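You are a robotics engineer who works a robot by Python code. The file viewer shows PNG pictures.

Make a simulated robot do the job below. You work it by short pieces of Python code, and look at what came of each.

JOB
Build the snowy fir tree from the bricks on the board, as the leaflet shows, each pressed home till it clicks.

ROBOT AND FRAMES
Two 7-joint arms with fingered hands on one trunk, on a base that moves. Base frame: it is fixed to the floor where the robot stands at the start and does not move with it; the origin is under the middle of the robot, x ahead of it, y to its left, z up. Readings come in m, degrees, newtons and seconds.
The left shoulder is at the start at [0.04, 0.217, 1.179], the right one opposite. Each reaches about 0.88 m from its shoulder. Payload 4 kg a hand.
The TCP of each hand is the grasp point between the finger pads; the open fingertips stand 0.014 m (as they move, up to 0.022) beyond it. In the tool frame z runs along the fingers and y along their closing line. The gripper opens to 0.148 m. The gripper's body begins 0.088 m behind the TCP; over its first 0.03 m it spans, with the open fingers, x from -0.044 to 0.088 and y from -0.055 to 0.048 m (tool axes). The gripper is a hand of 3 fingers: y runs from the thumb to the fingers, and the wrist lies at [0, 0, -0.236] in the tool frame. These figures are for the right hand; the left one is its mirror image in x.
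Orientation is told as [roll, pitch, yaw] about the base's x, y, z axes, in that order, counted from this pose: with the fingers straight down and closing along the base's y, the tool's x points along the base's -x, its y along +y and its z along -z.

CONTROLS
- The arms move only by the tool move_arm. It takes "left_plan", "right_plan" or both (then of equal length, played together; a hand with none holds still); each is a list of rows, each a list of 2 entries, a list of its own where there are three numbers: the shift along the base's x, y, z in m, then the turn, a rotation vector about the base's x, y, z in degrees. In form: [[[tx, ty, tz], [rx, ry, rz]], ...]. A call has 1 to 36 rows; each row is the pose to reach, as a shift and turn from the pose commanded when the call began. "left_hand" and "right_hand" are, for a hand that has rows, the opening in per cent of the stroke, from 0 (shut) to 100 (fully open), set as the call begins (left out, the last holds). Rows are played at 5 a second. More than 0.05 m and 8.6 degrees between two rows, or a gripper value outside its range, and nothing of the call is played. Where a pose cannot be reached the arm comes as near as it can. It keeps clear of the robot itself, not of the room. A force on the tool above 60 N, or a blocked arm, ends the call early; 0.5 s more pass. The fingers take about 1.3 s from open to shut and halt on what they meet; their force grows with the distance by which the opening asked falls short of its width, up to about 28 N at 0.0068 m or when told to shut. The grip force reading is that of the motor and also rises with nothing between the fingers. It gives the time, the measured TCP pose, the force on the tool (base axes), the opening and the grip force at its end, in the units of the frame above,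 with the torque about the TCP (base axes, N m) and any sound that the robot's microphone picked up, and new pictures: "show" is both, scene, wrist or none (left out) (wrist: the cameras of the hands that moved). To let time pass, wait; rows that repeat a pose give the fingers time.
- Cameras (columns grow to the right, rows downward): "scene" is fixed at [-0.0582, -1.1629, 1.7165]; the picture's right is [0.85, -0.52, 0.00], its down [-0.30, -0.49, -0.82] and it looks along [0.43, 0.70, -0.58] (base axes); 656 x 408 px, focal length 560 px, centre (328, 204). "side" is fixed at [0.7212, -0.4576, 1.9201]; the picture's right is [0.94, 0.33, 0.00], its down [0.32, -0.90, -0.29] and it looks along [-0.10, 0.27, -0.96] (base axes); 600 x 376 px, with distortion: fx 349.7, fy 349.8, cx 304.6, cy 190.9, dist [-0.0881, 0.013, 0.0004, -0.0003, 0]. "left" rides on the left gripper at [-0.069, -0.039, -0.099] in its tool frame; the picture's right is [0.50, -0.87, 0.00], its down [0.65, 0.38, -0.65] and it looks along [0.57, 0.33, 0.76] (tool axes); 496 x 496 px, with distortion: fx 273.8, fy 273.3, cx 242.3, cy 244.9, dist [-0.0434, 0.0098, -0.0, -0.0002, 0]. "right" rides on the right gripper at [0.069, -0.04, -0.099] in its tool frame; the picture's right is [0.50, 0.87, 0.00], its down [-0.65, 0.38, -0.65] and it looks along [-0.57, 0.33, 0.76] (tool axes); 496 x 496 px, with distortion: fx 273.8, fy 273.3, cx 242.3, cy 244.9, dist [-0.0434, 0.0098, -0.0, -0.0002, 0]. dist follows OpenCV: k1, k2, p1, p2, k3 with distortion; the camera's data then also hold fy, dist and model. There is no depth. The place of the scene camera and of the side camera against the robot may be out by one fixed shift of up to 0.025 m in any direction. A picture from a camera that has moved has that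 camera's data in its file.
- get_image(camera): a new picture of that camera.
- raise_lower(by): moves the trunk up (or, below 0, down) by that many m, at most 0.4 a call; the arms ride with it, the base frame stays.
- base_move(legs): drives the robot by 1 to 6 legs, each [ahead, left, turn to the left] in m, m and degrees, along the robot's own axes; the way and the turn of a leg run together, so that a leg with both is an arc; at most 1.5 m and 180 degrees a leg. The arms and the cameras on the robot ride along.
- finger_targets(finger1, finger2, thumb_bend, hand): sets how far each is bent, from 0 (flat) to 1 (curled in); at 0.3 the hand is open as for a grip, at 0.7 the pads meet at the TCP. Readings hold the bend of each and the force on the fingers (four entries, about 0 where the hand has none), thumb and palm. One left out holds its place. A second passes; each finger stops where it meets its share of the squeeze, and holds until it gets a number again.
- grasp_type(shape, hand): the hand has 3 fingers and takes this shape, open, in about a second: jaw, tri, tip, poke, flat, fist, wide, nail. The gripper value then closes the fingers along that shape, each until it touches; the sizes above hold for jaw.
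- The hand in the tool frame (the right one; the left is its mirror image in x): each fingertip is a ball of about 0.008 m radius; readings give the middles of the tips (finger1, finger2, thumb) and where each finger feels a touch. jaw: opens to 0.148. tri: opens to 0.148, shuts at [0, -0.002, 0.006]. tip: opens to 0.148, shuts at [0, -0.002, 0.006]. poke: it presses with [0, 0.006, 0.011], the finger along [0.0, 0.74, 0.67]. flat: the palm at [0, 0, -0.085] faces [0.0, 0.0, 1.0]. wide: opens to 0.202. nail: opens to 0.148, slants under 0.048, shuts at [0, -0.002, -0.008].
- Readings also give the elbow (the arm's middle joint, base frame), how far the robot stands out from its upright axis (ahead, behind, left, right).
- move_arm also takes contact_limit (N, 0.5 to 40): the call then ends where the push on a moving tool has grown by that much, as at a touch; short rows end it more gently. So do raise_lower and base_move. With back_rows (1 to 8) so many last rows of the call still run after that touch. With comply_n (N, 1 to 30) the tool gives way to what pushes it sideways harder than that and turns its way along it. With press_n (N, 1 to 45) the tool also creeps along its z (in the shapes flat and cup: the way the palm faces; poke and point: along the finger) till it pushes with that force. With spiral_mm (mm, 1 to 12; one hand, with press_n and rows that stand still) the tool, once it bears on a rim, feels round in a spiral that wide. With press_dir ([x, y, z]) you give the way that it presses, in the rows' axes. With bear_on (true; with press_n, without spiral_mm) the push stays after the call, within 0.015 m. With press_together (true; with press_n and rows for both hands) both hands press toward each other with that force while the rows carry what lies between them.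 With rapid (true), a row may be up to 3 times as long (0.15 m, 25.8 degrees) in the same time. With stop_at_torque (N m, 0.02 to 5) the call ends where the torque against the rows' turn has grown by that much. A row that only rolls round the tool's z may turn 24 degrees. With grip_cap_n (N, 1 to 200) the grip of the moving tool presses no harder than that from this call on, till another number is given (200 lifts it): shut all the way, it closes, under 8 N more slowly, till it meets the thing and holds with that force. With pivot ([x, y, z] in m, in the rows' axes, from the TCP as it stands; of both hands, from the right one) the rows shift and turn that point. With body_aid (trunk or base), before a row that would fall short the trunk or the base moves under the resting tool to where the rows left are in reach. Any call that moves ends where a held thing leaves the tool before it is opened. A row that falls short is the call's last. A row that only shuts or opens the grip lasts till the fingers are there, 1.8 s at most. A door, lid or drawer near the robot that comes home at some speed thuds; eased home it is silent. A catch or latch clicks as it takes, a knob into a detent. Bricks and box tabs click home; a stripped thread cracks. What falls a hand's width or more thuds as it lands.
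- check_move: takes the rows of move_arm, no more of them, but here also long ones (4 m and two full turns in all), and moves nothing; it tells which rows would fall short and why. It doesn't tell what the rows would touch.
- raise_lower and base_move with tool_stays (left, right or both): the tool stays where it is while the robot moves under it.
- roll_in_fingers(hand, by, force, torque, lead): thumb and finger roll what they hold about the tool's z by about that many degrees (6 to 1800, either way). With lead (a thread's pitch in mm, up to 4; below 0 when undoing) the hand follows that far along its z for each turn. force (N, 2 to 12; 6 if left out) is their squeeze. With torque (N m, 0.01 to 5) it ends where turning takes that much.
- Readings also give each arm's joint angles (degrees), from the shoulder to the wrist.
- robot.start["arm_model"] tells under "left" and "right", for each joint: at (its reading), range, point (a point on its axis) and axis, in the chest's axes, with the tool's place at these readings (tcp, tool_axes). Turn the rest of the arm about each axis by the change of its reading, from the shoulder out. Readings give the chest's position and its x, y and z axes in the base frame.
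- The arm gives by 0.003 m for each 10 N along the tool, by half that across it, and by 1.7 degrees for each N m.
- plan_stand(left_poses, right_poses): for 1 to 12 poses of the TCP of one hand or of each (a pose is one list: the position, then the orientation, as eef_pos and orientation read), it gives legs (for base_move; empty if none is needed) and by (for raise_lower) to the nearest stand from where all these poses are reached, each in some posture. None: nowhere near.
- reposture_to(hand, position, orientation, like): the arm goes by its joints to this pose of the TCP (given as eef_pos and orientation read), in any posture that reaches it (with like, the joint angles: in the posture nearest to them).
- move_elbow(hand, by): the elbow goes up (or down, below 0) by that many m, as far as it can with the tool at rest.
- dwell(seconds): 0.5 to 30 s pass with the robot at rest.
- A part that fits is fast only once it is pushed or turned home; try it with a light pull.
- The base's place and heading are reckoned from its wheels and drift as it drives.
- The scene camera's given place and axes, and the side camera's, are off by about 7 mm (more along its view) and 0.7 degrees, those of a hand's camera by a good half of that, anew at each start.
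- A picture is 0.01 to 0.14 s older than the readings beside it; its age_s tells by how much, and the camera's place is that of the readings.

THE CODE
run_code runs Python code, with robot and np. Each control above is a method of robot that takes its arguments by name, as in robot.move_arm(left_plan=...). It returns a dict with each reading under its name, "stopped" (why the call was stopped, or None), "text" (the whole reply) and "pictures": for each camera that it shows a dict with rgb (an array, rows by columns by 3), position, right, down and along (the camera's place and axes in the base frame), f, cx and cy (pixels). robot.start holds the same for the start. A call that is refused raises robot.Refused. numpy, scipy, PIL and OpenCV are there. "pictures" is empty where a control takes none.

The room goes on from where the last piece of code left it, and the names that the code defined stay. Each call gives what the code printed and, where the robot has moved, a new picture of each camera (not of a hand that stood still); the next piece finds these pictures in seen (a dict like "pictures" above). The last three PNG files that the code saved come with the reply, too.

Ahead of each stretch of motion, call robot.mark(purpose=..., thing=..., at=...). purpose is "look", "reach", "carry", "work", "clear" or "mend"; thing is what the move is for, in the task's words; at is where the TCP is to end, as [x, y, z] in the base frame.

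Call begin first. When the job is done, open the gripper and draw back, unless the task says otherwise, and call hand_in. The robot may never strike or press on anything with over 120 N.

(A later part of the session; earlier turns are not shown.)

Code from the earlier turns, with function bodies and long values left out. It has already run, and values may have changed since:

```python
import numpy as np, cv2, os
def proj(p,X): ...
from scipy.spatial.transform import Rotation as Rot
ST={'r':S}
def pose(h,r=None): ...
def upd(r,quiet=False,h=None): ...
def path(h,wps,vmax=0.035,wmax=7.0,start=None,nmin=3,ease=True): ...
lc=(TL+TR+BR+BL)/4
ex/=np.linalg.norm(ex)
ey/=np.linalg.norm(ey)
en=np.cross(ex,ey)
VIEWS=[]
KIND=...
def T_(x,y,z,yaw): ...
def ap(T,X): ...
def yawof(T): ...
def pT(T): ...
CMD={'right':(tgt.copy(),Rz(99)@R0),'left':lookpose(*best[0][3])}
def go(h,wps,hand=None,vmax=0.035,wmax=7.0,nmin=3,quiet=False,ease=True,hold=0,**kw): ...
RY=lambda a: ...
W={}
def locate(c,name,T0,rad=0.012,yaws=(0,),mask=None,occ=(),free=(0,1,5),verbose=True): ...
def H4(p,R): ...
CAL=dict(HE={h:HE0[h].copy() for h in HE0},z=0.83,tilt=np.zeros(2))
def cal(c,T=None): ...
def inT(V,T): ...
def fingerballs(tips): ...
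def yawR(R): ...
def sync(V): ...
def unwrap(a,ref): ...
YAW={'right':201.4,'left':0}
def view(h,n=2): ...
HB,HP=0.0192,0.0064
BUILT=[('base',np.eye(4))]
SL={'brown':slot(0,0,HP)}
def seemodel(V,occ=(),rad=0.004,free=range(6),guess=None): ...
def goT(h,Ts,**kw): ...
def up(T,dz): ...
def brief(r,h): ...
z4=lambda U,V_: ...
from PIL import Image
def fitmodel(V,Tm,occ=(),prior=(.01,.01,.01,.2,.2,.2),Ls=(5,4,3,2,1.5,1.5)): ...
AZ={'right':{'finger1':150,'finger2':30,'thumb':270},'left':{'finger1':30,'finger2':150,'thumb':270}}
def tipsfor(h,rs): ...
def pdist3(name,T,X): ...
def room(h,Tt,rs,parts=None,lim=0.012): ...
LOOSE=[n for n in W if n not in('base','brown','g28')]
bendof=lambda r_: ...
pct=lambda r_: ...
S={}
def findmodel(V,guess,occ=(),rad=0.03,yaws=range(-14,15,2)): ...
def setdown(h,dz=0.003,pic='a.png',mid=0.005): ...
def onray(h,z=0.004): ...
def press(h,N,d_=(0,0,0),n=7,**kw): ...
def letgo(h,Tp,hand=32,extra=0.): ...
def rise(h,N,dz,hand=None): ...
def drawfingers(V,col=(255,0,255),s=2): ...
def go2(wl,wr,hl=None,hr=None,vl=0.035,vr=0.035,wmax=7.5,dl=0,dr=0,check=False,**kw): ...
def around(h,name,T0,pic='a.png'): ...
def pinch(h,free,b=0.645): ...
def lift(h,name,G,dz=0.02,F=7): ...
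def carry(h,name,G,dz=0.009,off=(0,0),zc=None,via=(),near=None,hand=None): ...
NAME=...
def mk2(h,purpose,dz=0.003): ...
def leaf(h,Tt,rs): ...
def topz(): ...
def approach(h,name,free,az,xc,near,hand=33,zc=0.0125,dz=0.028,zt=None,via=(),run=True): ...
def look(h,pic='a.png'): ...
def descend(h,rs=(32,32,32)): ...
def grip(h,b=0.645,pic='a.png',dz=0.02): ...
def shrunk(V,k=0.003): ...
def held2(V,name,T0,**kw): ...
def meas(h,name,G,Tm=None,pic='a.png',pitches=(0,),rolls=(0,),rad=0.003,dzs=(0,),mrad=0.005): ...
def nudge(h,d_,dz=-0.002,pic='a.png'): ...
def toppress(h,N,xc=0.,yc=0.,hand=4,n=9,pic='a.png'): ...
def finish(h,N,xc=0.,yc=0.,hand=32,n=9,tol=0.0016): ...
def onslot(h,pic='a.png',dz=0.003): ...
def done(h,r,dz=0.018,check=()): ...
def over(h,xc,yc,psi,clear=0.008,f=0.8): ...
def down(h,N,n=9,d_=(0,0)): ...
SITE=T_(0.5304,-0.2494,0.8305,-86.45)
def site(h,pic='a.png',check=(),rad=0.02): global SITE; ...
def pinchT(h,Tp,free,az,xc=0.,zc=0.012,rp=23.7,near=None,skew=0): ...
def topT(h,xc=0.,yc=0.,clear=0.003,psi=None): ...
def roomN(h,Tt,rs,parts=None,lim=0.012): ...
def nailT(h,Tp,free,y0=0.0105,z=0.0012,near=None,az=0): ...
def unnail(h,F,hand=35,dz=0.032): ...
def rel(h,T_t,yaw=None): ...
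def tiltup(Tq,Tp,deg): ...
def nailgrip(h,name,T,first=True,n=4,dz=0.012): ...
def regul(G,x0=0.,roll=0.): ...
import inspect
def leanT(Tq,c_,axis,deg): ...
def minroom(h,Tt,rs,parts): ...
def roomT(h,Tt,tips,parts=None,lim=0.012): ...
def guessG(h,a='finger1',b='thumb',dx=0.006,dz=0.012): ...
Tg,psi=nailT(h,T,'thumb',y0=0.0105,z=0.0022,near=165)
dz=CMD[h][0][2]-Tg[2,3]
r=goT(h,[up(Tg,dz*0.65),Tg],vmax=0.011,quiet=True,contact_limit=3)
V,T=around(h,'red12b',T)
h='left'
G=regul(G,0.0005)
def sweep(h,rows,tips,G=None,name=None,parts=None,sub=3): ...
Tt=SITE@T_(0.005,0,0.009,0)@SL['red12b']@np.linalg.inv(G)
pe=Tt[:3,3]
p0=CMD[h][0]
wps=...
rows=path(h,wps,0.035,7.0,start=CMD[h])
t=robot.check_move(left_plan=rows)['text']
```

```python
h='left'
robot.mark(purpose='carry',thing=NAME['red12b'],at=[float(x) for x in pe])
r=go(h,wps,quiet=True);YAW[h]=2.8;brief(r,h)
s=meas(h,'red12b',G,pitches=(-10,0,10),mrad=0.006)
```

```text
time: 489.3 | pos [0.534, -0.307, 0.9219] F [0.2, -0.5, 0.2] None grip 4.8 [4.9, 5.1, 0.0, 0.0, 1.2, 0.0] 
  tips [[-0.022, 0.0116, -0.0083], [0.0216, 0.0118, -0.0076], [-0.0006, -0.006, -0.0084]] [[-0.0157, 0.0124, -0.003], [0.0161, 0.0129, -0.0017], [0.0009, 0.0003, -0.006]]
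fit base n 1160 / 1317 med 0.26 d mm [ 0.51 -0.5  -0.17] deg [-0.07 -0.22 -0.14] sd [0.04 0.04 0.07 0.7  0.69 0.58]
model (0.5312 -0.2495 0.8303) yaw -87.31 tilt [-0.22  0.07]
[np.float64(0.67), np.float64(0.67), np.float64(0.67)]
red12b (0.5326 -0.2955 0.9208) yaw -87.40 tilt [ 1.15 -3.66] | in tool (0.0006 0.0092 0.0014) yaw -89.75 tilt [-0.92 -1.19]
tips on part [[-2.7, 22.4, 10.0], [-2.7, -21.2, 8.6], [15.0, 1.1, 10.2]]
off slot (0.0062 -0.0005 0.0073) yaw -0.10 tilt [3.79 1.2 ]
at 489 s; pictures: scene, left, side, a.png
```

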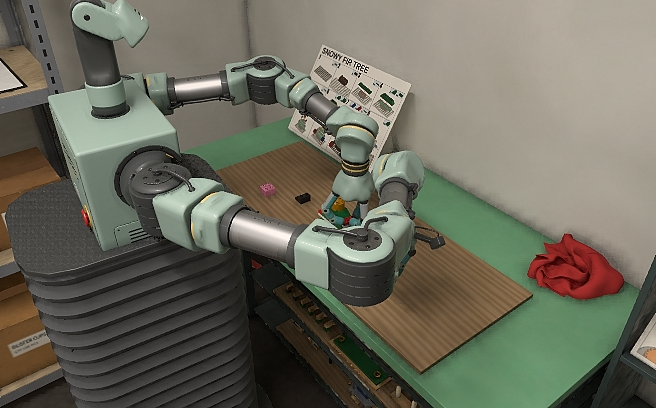

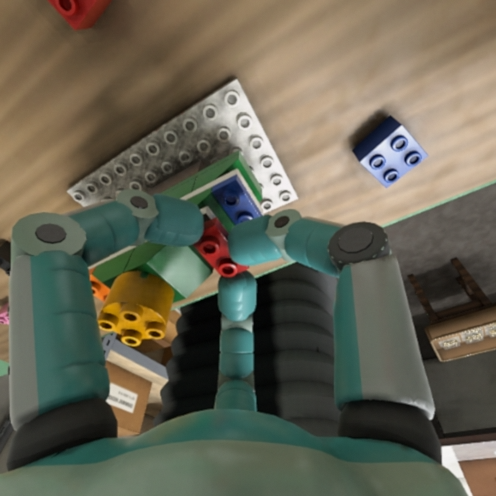

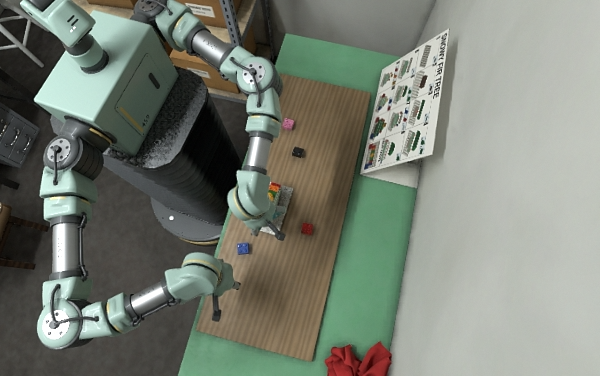

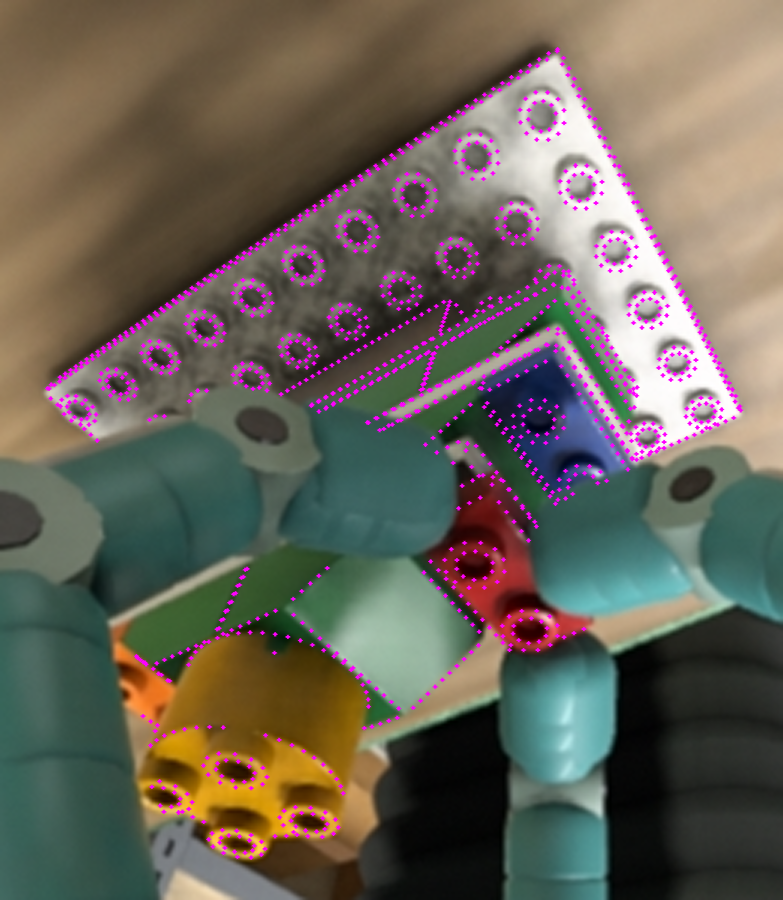

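```python
h='left';S['_h']=h;s['G']=regul(s['G'],0.0005);print(pT(s['G']))
mk2(h,'carry');s=setdown(h,dz=0.0022,mid=0.0065)
onray(h,0.003)
```

```text
(0.0005 0.0092 0.0015) yaw -89.75 tilt [ 0.   -1.19]
time: 490.9 | pos [0.5347, -0.3008, 0.9204] F [-0.7, 0.2, 0.5] None grip 4.8 [4.2, 4.3, 0.0, 0.1, 0.7, 0.0] 
  tips [[-0.022, 0.0116, -0.0083], [0.0203, 0.0123, -0.0079], [-0.0006, -0.006, -0.0084]] [[-0.0156, 0.0131, -0.003], [0.0151, 0.0129, -0.0031], [-0.0003, -0.0008, -0.0048]]
fit base n 1112 / 1277 med 0.26 d mm [-0.36 -0.22 -0.77] deg [ 0.03  0.05 -0.01] sd [0.04 0.03 0.07 0.67 0.65 0.57]
model (0.5321 -0.2516 0.8296) yaw -87.33 tilt [-0.17  0.03]
[np.float64(0.72)]
red12b (0.5334 -0.2917 0.9160) yaw -87.28 tilt [ 0.37 -1.59] | in tool (0.0010 0.0095 0.0024) yaw -89.92 tilt [-0.51 -2.76]
tips on part [[-2.6, 22.9, 10.8], [-3.2, -19.4, 10.0], [15.0, 1.6, 11.6]]
off slot (0.0002 -0.0003 0.0032) yaw 0.04 tilt [1.65 0.47]
on ray [ 0.03 -0.5   3.  ]
at 491 s; pictures: scene, left, side, a.png
```

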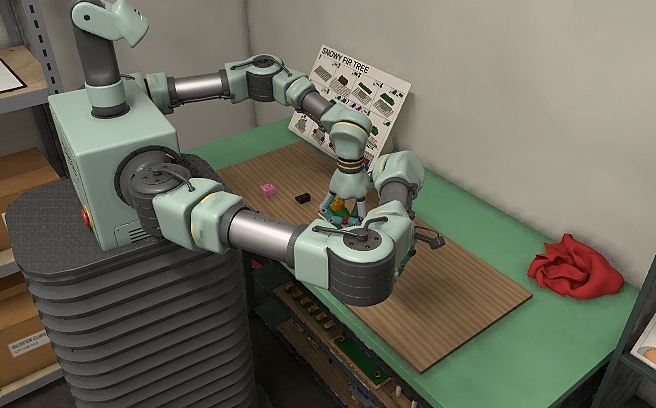

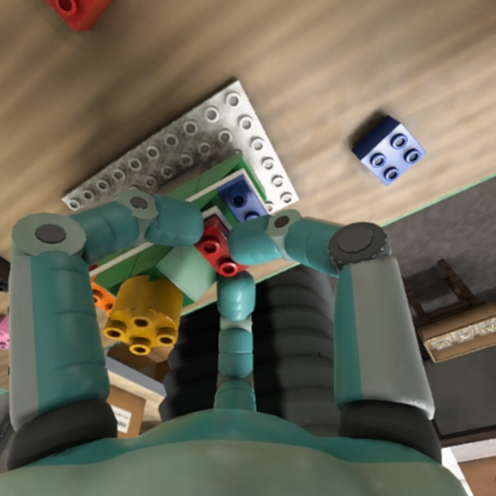

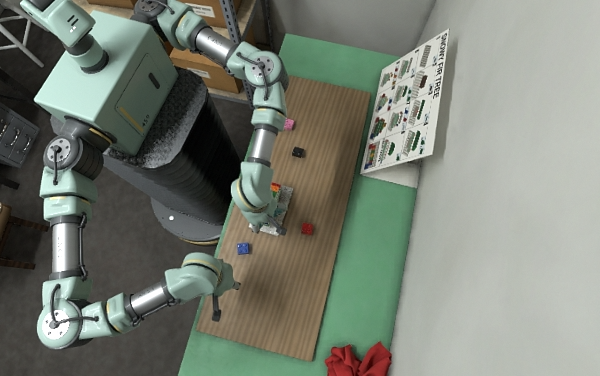

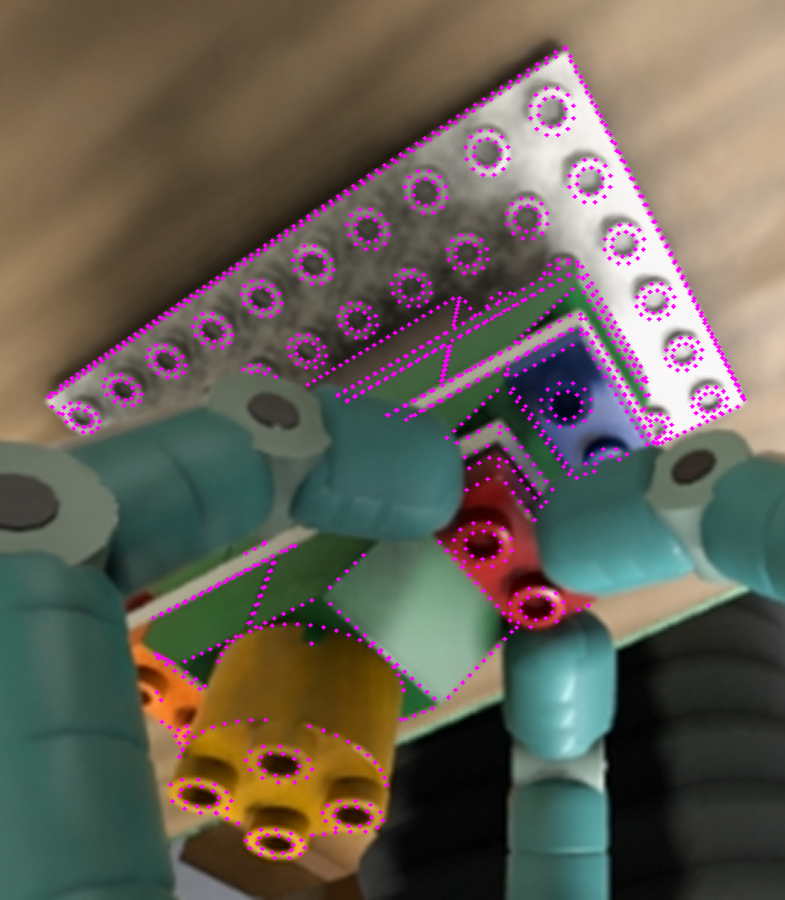

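```python
h='left';mk2(h,'work',0.0)
r=press(h,11,n=7)
s=meas(h,'red12b',s['G'],Tm=s['Tm'],rad=0.002,mrad=0.003,dzs=(0,0.002));onray(h,0.0)
```

```text
time: 492.7 | pos [0.5335, -0.2994, 0.9125] F [0.8, 0.0, 11.5] [-0.18, 0.71, 6.52] grip 4.5 [9.5, 9.3, 0.0, 0.0, 2.0, 0.0] 
  tips [[-0.0226, 0.0103, -0.0105], [0.0208, 0.0121, -0.0098], [-0.0006, -0.006, -0.0084]] [[-0.0159, 0.0125, -0.0069], [0.0145, 0.0123, -0.0063], [-0.0007, 0.001, -0.0086]]
fit base n 1045 / 1194 med 0.26 d mm [-0.03 -0.08  1.45] deg [0.09 0.01 0.05] sd [0.04 0.04 0.07 0.77 0.7  0.6 ]
model (0.5312 -0.2516 0.8310) yaw -87.28 tilt [-0.16 -0.06]
[np.float64(0.7), np.float64(0.23)]
red12b (0.5323 -0.2915 0.9163) yaw -86.89 tilt [0.26 5.68] | in tool (0.0007 0.0090 -0.0032) yaw -90.25 tilt [-0.83  4.6 ]
tips on part [[-0.6, 23.2, 7.7], [-2.6, -20.2, 6.5], [15.4, 1.2, 4.0]]
off slot (-0.0001 -0.0005 0.0021) yaw 0.41 tilt [-5.71  0.69]
on ray [-1.34 -2.28  0.  ]
at 493 s; pictures: scene, left, side, a.png
```

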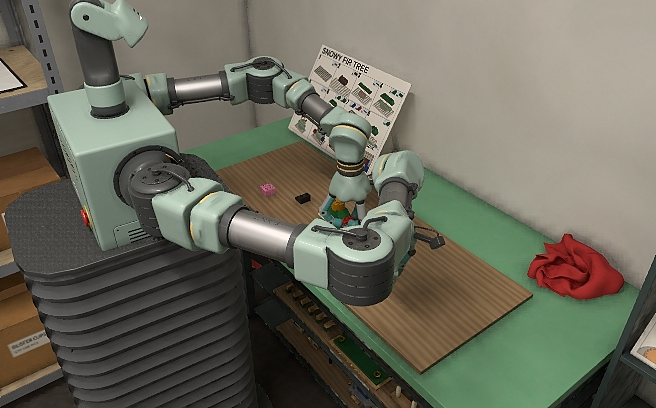

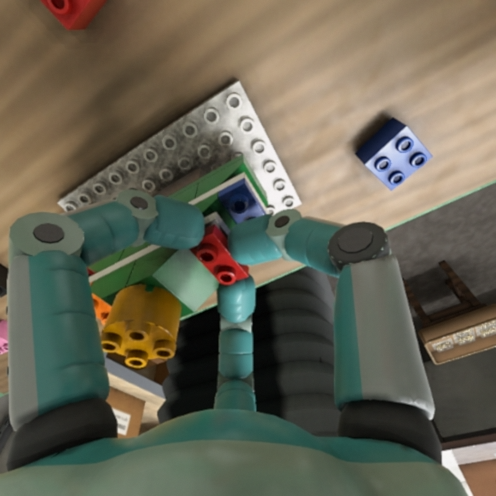

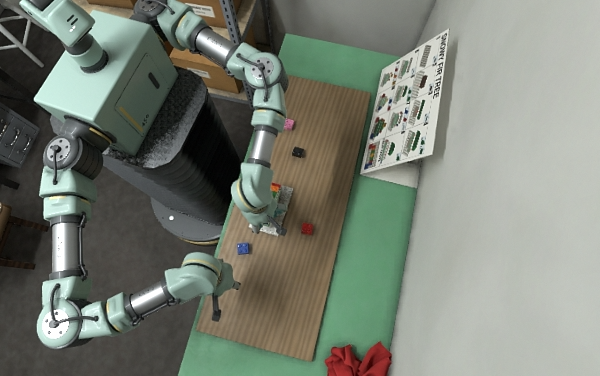

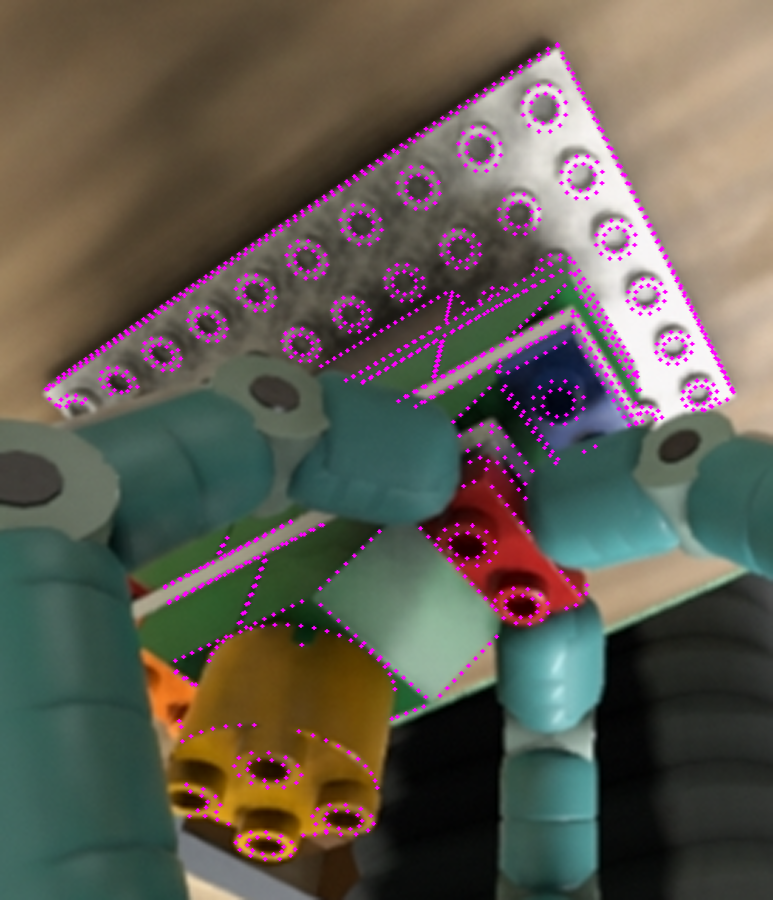

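```python
h='left'
robot.mark(purpose='work',thing=NAME['red12b'],at=[float(x) for x in CMD[h][0]+[0,0,0.025]])
r=robot.move_arm(left_plan=[[[0,0,0.0004*11],[0,0,0]]]*2,left_hand=37,grip_cap_n=200);upd(r,True);brief(r,h);CMD[h]=(pose(h)[0],CMD[h][1])
s=onslot(h,dz=0.002)
```

```text
time: 493.7 | pos [0.534, -0.2998, 0.9131] F [0.6, 0.2, -0.3] None grip 0.1 [0.0, 0.1, 0.1, 0.0, 0.0, 0.1] 
  tips [[-0.0342, 0.0194, 0.0018], [0.0351, 0.0197, 0.0028], [0.0001, -0.0292, -0.0057]] 
fit base n 1180 / 1354 med 0.28 d mm [-0.08  0.12 -0.6 ] deg [-0.19 -0.05  0.06] sd [0.04 0.04 0.07 0.73 0.64 0.63]
model (0.5313 -0.2513 0.8304) yaw -87.22 tilt [-0.21  0.14]
[np.float64(0.59)]
red12b (0.5325 -0.2910 0.9160) yaw -86.88 tilt [-0.    5.11] | in tool (-0.0000 0.0090 -0.0040) yaw -90.28 tilt [-0.46  3.93]
tips on part [[-10.6, 34.3, -4.8], [-11.3, -35.0, -6.3], [38.2, -0.3, -0.9]]
off slot (-0.0000 -0.0004 0.0023) yaw 0.36 tilt [-4.96  0.45]
at 494 s; pictures: scene, left, side, a.png
```

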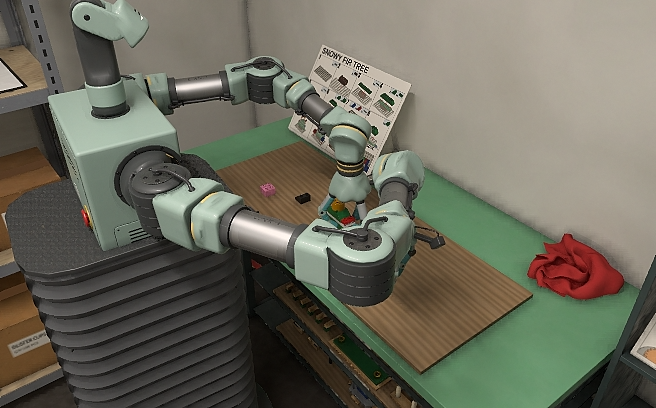

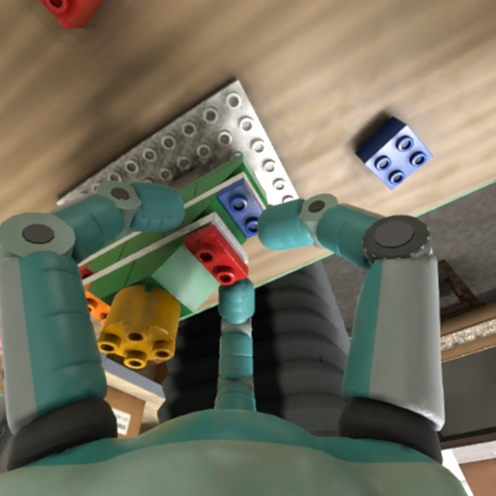

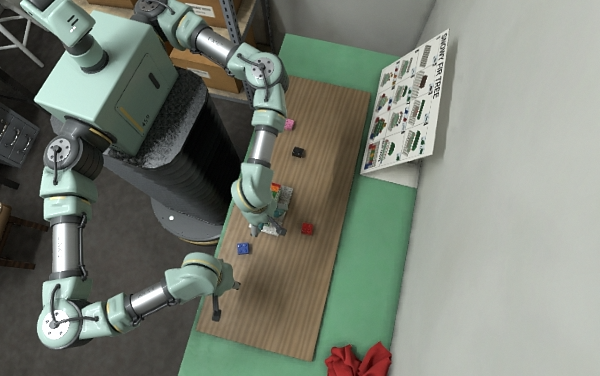

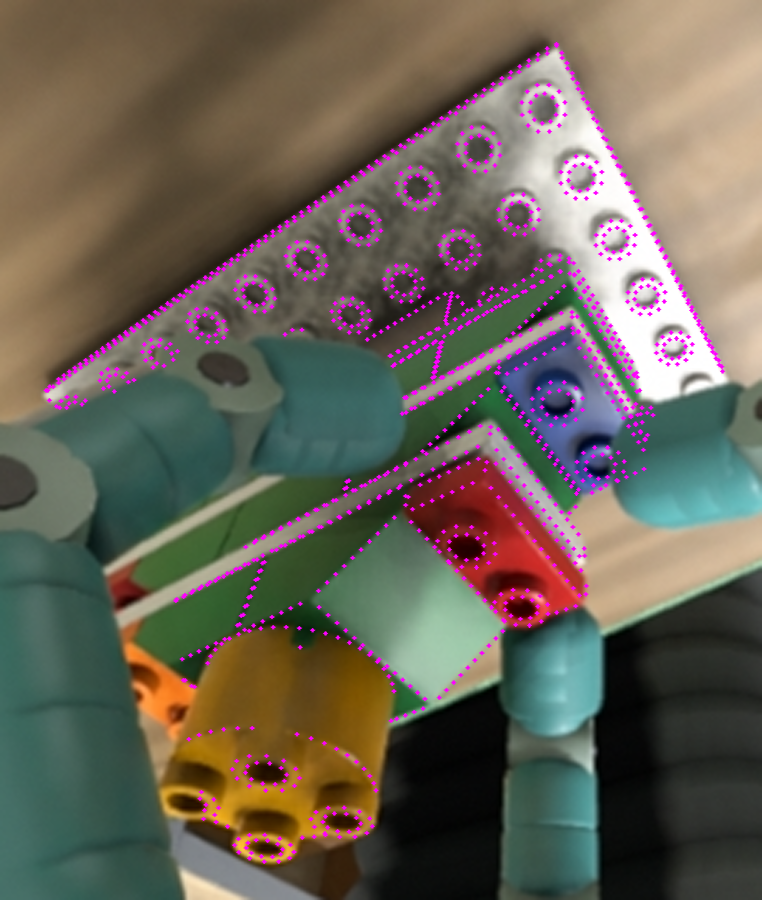

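```python
h='left'
r=over(h,0.0055,0,2.8)
assert max(r[h+'_finger forces'])<0.8
r=robot.finger_targets(finger1=0.685,finger2=0.685,hand=h);upd(r,True);brief(r,h)
V=view(h);Tm=seemodel(V,occ=[('red12b',s['Tm']@SL['red12b'])],guess=s['Tm']);s['Tm']=Tm;s['V']=V;sync(V)
tq=ap(np.linalg.inv(Tm@SL['red12b'])@V['Tt'],np.array(ST['r'][h+'_fingertips']));print((tq*1e3).round(1))
m_=tq[:2].mean(0);dd=(0.0003-m_[0],-m_[1]);print(dd)
assert np.hypot(*dd)<0.004 and max(r[h+'_finger forces'])<0.8
r=down(h,14,n=8,d_=dd)
```

```text
time: 495.3 | pos [0.5338, -0.2965, 0.9496] F [-0.9, -0.3, 0.4] None grip 0.0 [0.0, 0.1, 0.0, 0.1, 0.1, 0.0] 
  tips [[-0.0309, 0.018, -0.0048], [0.0301, 0.0177, -0.004], [0.0, -0.0346, -0.0043]] 
time: 496.6 | pos [0.5335, -0.2967, 0.9494] F [-1.0, 0.5, 0.1] [-0.04, 0.12, -0.01] grip 0.1 [0.0, 0.0, 0.0, 0.0, 0.0, 0.0] 
  tips [[-0.0102, 0.0056, 0.0045], [0.0102, 0.006, 0.0056], [0.0, -0.0346, -0.0043]] 
fit base n 1438 / 1686 med 0.23 d mm [-0.64  0.07 -0.08] deg [ 0.13  0.08 -0.11] sd [0.04 0.04 0.09 0.62 0.67 0.52]
model (0.5325 -0.2517 0.8303) yaw -87.33 tilt [-0.12  0.01]
[[-0.2 10.9 30.7]
 [-0.5 -9.5 29.7]
 [40.   0.9 39.7]]
(np.float64(0.0006372339965222962), np.float64(-0.0007386571233724054))
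time: 498.4 | heard: click | pos [0.5331, -0.2977, 0.9421] F [-1.2, 0.4, 16.0] [-0.16, 0.23, 12.81] grip 7.7 [6.0, 9.5, 0.0, 0.1, 0.0, 0.0] 
  tips [[-0.0096, 0.0059, 0.0075], [0.0092, 0.0069, 0.0063], [0.0, -0.0346, -0.0043]] [[-0.0076, 0.0055, 0.0163], [0.0084, 0.0057, 0.0157], None]
at 498 s; pictures: scene, left, side
```

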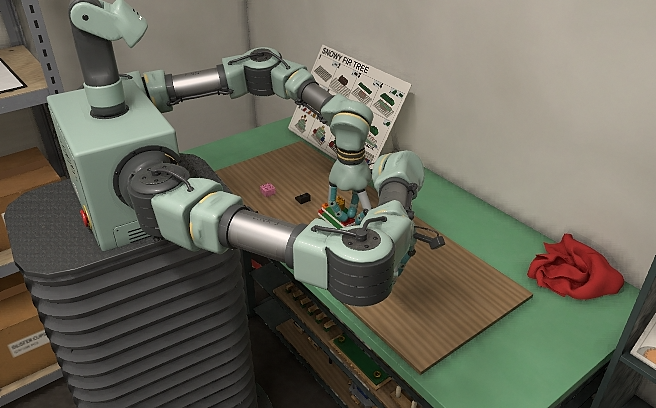

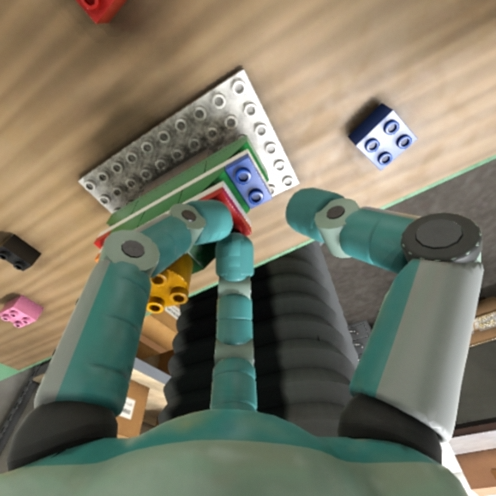

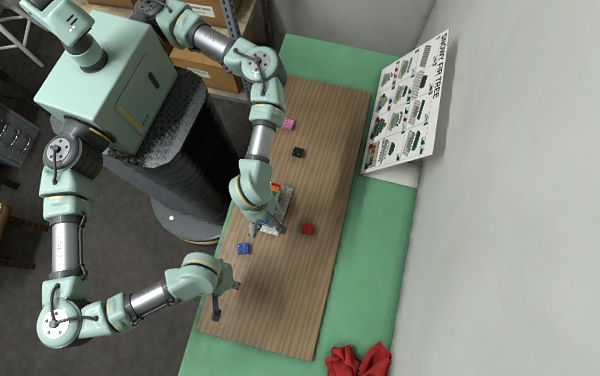

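```python
h='left'
ok=done(h,r,dz=0.02,check=('yellow','orange'))
YAW[h]=unwrap(yawR(CMD[h][1]),YAW[h])
V=cal(VIEWS[-1]);Tb=locate(V,'blue22',W['blue22'],rad=0.007,yaws=(-6,-3,0,3,6),mask=V['mask']);print(pT(Tb),pT(W['blue22']))
```

```text
time: 499.6 | stopped in row 4 (left hand): the held thing left the tool; the commanded pose is now the measured one | pos [0.5331, -0.2966, 0.951] F [-0.2, 0.5, -0.6] None grip 0.0 [0.1, 0.1, 0.1, 0.0, 0.0, 0.0] 
  tips [[-0.0109, 0.006, 0.0046], [0.0105, 0.0062, 0.0061], [0.0, -0.0346, -0.0043]] 
fit base n 1535 / 1788 med 0.25 d mm [ 0.54 -0.59  0.23] deg [ 0.07 -0.18 -0.21] sd [0.04 0.04 0.09 0.56 0.64 0.51]
model (0.5329 -0.2513 0.8307) yaw -87.38 tilt [-0.18 -0.07]
score 0.66
red12b dz mm -0.07 score 0.57
yellow dz mm -0.03 score 0.66
orange hidden
fit blue22 n 135 / 181 med 0.30 d mm [0.28 0.56 0.  ] deg [ 0.    0.   -2.16] sd [0.07 0.07 5.04]
(0.4991 -0.4010 0.8304) yaw 25.30 tilt [-0.08  0.08] (0.4998 -0.3994 0.8304) yaw 27.46 tilt [-0.08  0.08]
at 500 s; pictures: scene, left, side, a.png
```

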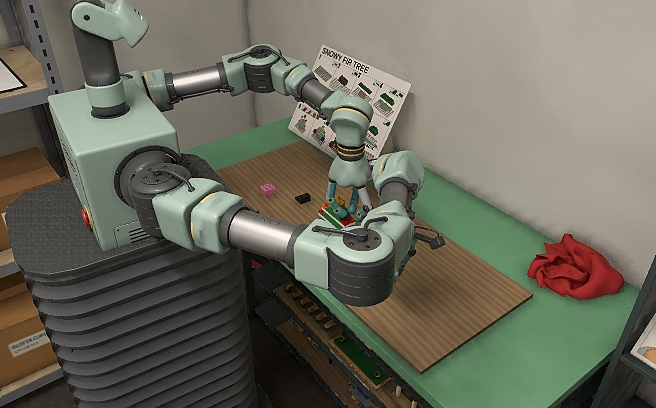

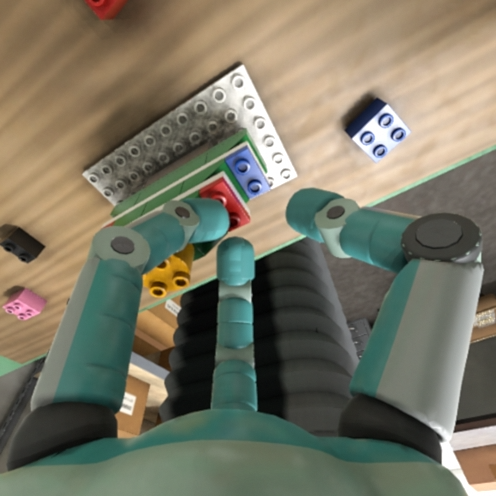

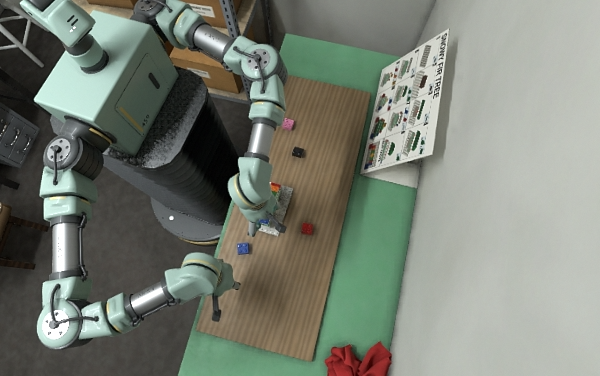

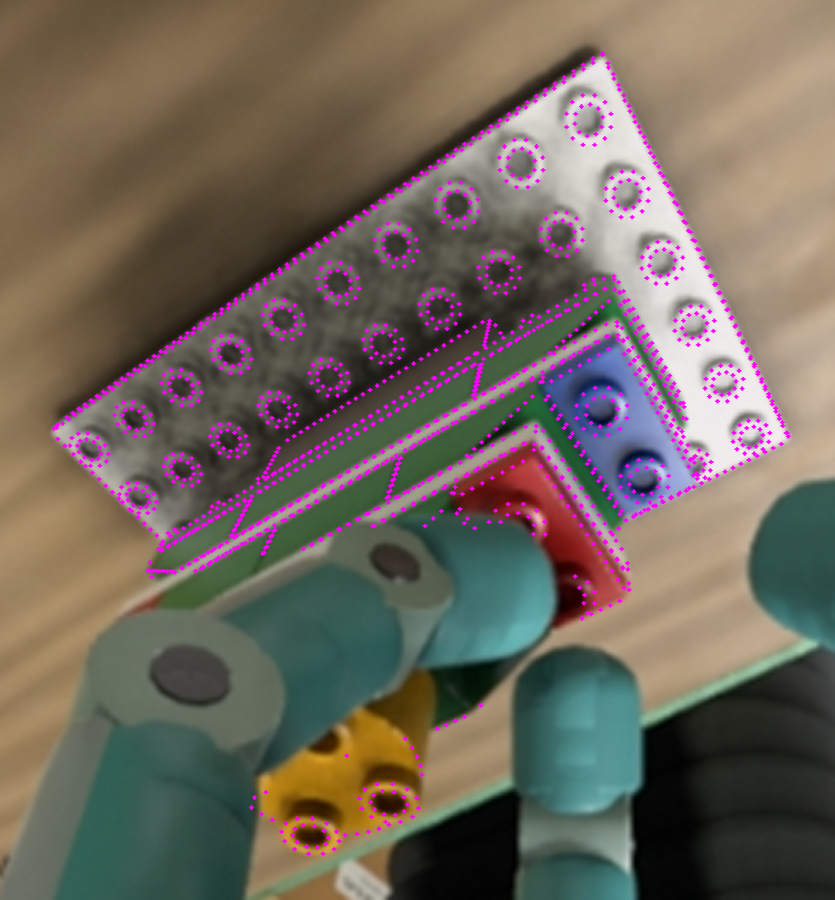

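```python
print(lc,ex,ey,en)
cands=[v for v in VIEWS if v['hand']=='left' and v['tcp'][0]>0.68 and v['tcp'][1]>-0.02]
print([(i,np.round(v['tcp'],3).tolist()) for i,v in enumerate(cands)])
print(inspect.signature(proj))
def leafimg(v,u0,u1,v0,v1,res=0.0002):
    uu,vv=np.meshgrid(np.arange(u0,u1,res),np.arange(v0,v1,res));X=lc+uu[...,None]*ex+vv[...,None]*ey
    p=np.array(proj(v,X.reshape(-1,3))).reshape(uu.shape+(2,)).astype(np.float32)
    return cv2.remap(v['rgb'],p[...,0],p[...,1],cv2.INTER_CUBIC)
import cv2
ims=[leafimg(cands[i],-0.23,0.23,-0.16,0.16,0.0004) for i in (-5,-1)]
Image.fromarray(ims[0]).save('a.png');Image.fromarray(ims[1]).save('b.png')
```

```text
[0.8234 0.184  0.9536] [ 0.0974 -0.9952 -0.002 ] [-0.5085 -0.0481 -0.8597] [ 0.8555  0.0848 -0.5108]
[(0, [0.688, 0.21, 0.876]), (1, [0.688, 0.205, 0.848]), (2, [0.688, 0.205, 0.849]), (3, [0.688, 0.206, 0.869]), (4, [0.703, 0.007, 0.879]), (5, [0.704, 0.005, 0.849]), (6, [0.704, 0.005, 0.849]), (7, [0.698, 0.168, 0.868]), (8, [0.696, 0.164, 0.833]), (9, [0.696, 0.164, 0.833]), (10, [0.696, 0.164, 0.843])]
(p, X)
at 500 s; pictures: a.png, b.png
```

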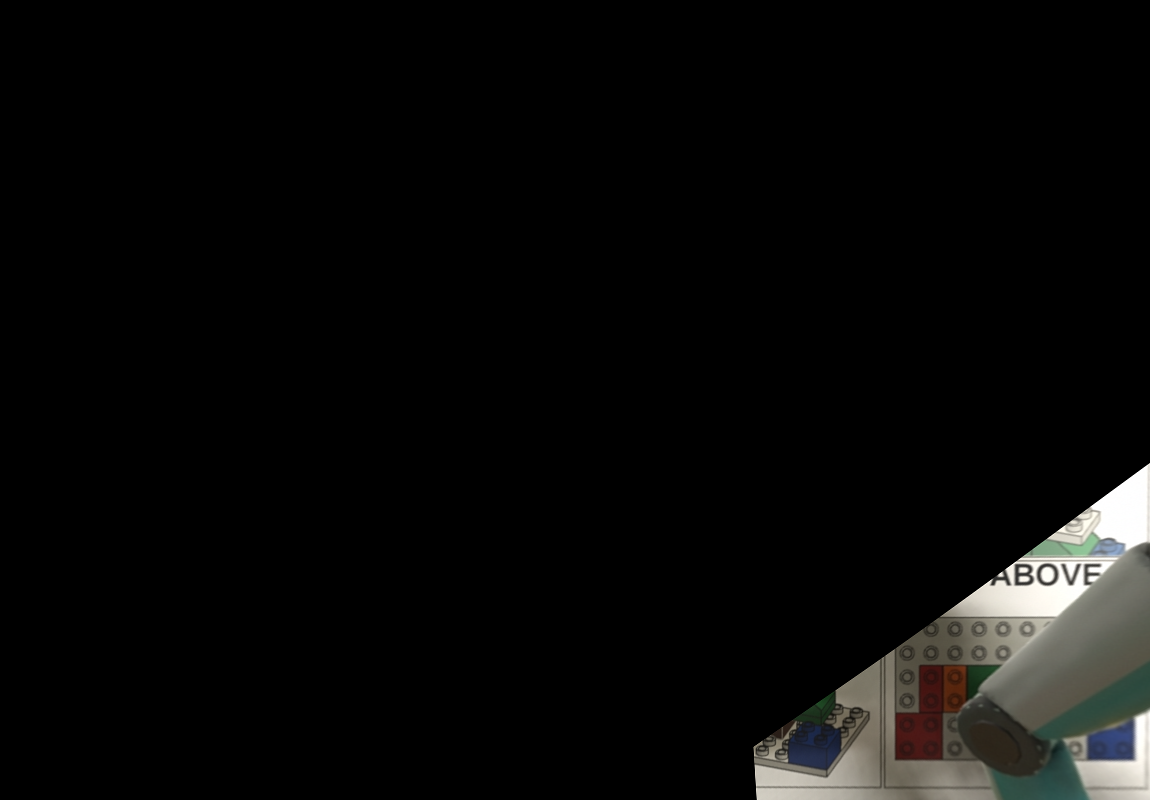

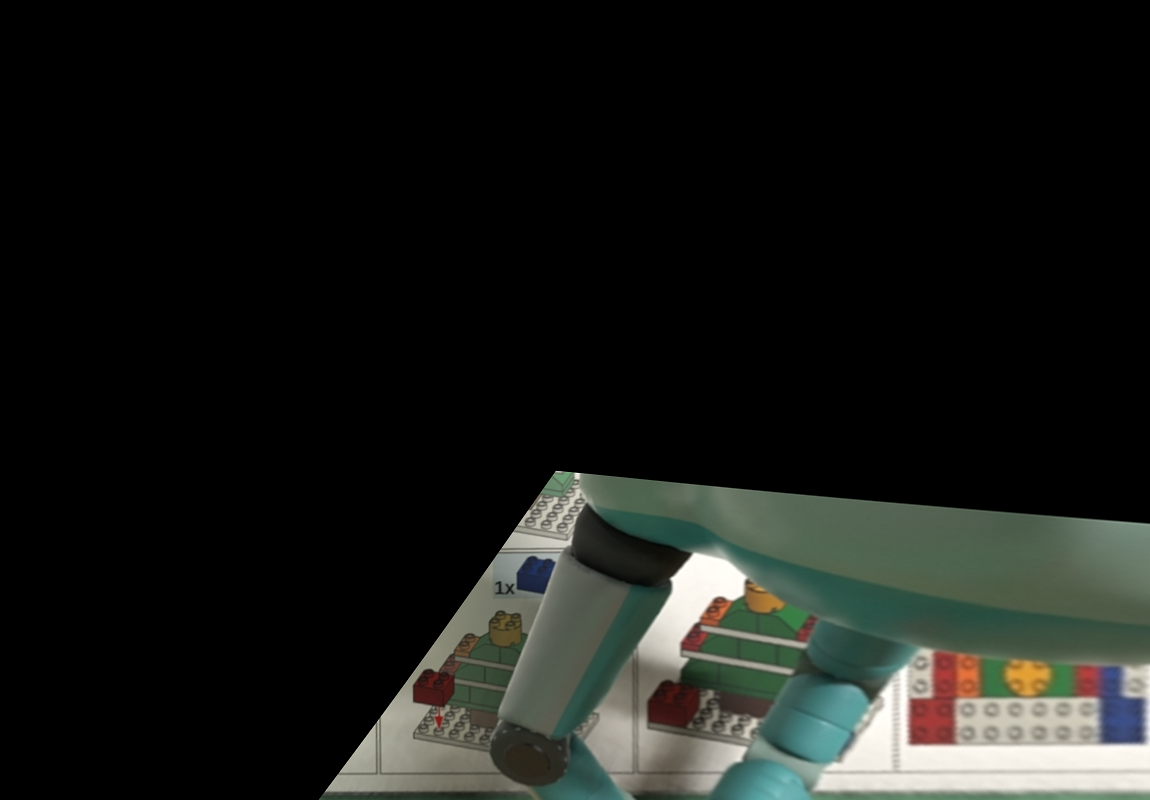

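```python
W['blue22']=T_(0.4995,-0.4003,0.8303,26.3+90);SL['blue22']=T_(0.064,-0.032,HP,180)
def teeT(h,Tp,inner,side,near,zc=0.0132,xo=0.0175,yo=0.0015):
    psi=unwrap(yawof(Tp)-AZ[h][inner],near);return H4(ap(Tp,np.array([[-xo,side*yo,zc+0.006]]))[0],RY(psi)),psi
Tg,psi=teeT('right',W['blue22'],'finger2',1,87);print(pT(Tg),psi,room('right',Tg,(22,47,22)))
Ts_,ps2=teeT('right',SITE@SL['blue22'],'finger2',1,60);print(ps2,minroom('right',Ts_,(13,39,13),[(n,SITE@t) for n,t in BUILT[1:]]),minroom('right',Ts_,(22,47,22),[(n,SITE@t) for n,t in BUILT[1:]]))
print(robot.check_move(right_plan=[rel('right',Ts_)])['text'].split('\n')[0])
p0=CMD['left'][0]
wl=[(p0+[0,-0.003,0.035],RY(YAW['left'])),((0.535,-0.25,1.01),RY(6)),((0.53,0.0,1.02),RY(25)),((0.50,0.16,1.02),RY(40))]
Th=up(Tg,0.03);wr=[(Th[:3,3]+[0,-0.02,0.025],RY(87)),(Th[:3,3],Th[:3,:3])]
a,b=go2(wl,wr,check=True,dr=8)
for o in sweep('left',a,np.array(ST['r']['left_fingertips']))[:8]: print(o)
```

```text
(0.5059 -0.4167 0.8495) yaw -93.70 tilt [0. 0.] 86.3 [('finger1', 'blue22', np.float64(4.0)), ('finger2', 'blue22', np.float64(4.2)), ('thumb', 'blue22', np.float64(3.3))]
62.61735545280408 {'finger2': ('g24', 6.7), 'thumb': ('g28', 15.9)} {'finger2': ('g24', 6.7), 'thumb': ('g28', 19.5)}
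right hand would fall short: row 1 (row 1: the arm would meet the other arm; short by 0.042 m and 6.0 degrees; no clear posture reaches the last pose from here; it does with the base 0.1 m ahead and 0.0 to the left; it does with the tool turned by [14.0, 5.0, 0.0] degrees about the base axes; with body_aid the robot looks for a place from which the rows are in reach)
17 every row is in reach
left fingertips at the last pose, as now bent (base frame): [[0.504, 0.172, 1.015], [0.487, 0.158, 1.014], [0.522, 0.133, 1.024]]
right fingertips at the last pose, as now bent (base frame): [[0.499, -0.428, 0.872], [0.502, -0.408, 0.872], [0.518, -0.419, 0.872]]
(0, 14, 'yellow', 1000, '', 251)
(1, 19, 'yellow', 1000, '', 259)
(2, 28, 'yellow', 1000, '', 269)
(3, 37, 'yellow', 1000, '', 272)
(4, 43, 'yellow', 1000, '', 269)
(5, 54, 'yellow', 1000, '', 266)
(6, 64, 'yellow', 1000, '', 263)
(7, 80, 'yellow', 1000, '', 261)
at 500 s; pictures: scene, side
```

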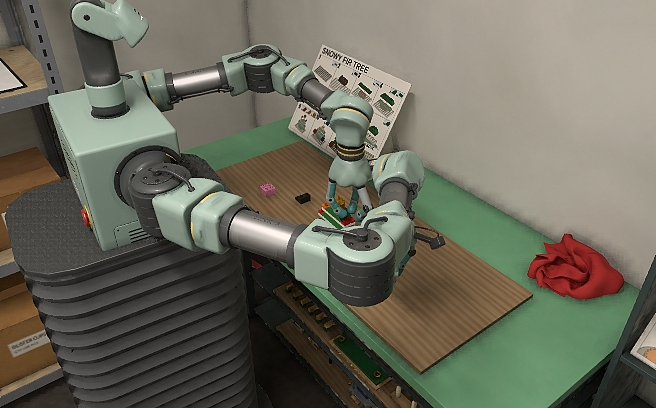

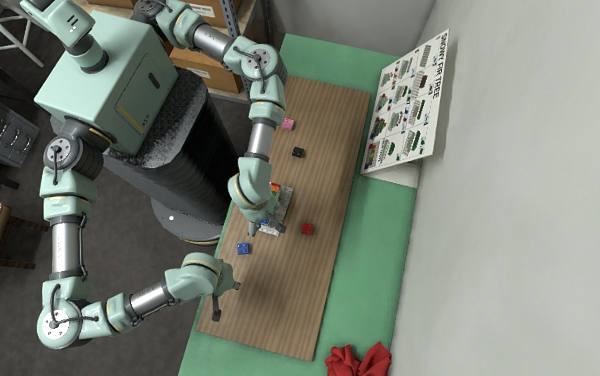

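```python
robot.mark(purpose='reach',thing=NAME['blue22'],at=[float(x) for x in Tg[:3,3]])
r=go2(wl,wr,hl=60,dr=8);YAW['left']=40;YAW['right']=psi
h='right'
r=robot.finger_targets(hand=h,finger1=bendof(23),finger2=bendof(47),thumb_bend=bendof(23));upd(r,True);brief(r,h)
S['rightg']=dict(name='blue22',free='finger2');T=look(h)
```

```text
time: 504.4 | pos [0.501, 0.1612, 1.0212] F [0.7, 0.2, 0.1] None grip 0.1 [0.1, 0.1, 0.1, 0.0, 0.0, 0.0] 
  tips [[-0.044, 0.0254, 0.0056], [0.0446, 0.0261, 0.0062], [-0.0006, -0.0523, 0.0053]] 
time: 504.4 | pos [0.5059, -0.4174, 0.8788] F [0.8, -0.1, 0.4] None grip 0.0 [0.0, 0.1, 0.0, 0.0, 0.0, 0.0] 
  tips [[0.0096, 0.0056, 0.0068], [-0.01, 0.0049, 0.0061], [0.0002, -0.012, 0.0056]] 
time: 505.4 | pos [0.5059, -0.4173, 0.8788] F [1.0, -0.2, 0.0] [-0.07, -0.06, -0.08] grip 0.0 [0.0, 0.0, 0.1, 0.0, 0.1, 0.0] 
  tips [[0.0207, 0.0123, 0.0056], [-0.0356, 0.0201, 0.0056], [0.0, -0.0249, 0.0061]] 
fit blue22 n 140 / 148 med 0.21 d mm [0.14 0.19 0.  ] deg [ 0.   0.  -0.9] sd [0.05 0.05 4.5 ]
fit blue22 n 140 / 148 med 0.17 d mm [-0.05  0.68 -0.81] deg [ 0.    0.   -0.01] sd [0.12 0.22 0.35 4.35]
(0.4980 -0.4002 0.8295) yaw 115.39 tilt [0. 0.] (-0.0172 0.0090 0.0490) yaw 150.51 tilt [0.03 0.24] score 0.77
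at 505 s; pictures: scene, right, left, side, a.png
```

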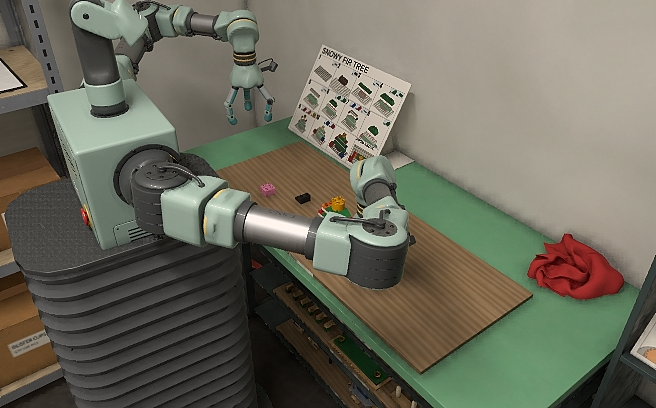

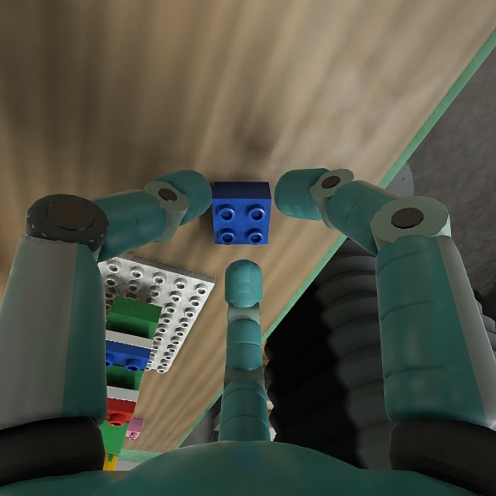

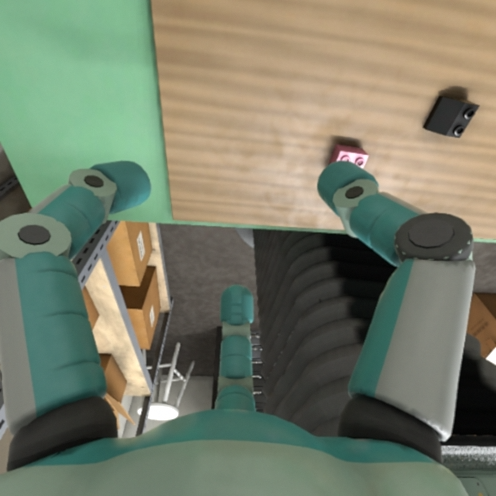

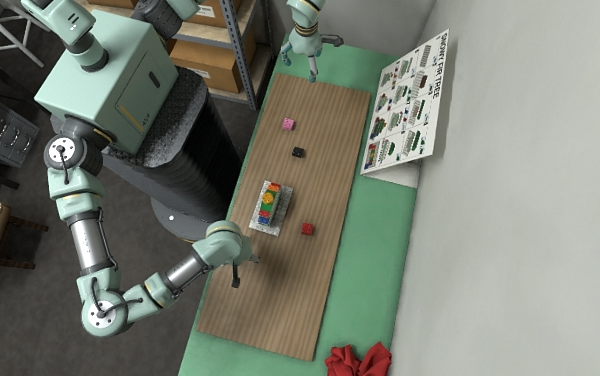

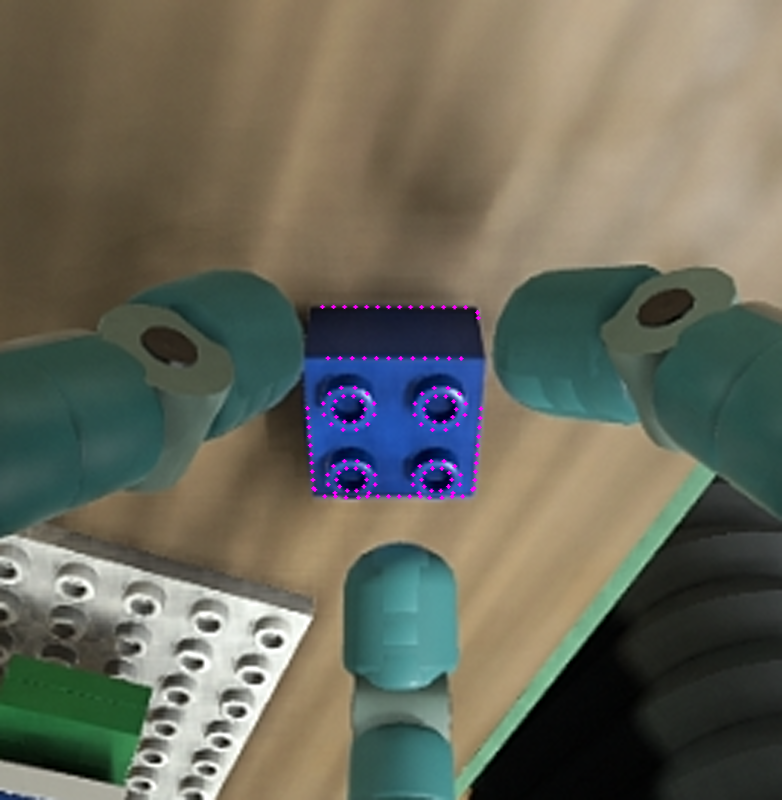

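```python
h='right';T=T_(T[0,3],T[1,3]-0.0003,0.83,yawof(T))
Tg,psi=teeT(h,T,'finger2',1,86);dz=CMD[h][0][2]-Tg[2,3]
r=goT(h,[up(Tg,dz*0.7),Tg],vmax=0.011,quiet=True);YAW[h]=psi;brief(r,h);V,T=around(h,'blue22',T);G0=inT(V,T)
```

```text
time: 507.6 | pos [0.5025, -0.419, 0.8495] F [-0.3, 0.9, -0.2] None grip 0.1 [0.1, 0.1, 0.0, 0.0, 0.0, 0.1] 
  tips [[0.0207, 0.0123, 0.0056], [-0.0403, 0.0226, 0.0065], [0.0, -0.0249, 0.0061]] 
fit blue22 n 150 / 157 med 0.18 d mm [ 0.15 -0.31  1.15] deg [0.   0.   0.12] sd [0.09 0.18 0.22 3.41]
(0.5001 -0.4017 0.8311) yaw 115.51 tilt [0. 0.] (-0.0174 0.0072 0.0194) yaw 150.03 tilt [-0.09 -0.12] 0.79
[[-30.4, 23.4, 13.7], [27.5, 1.9, 12.9], [-31.1, -19.1, 13.3]]
at 508 s; pictures: scene, right, side, a.png
```

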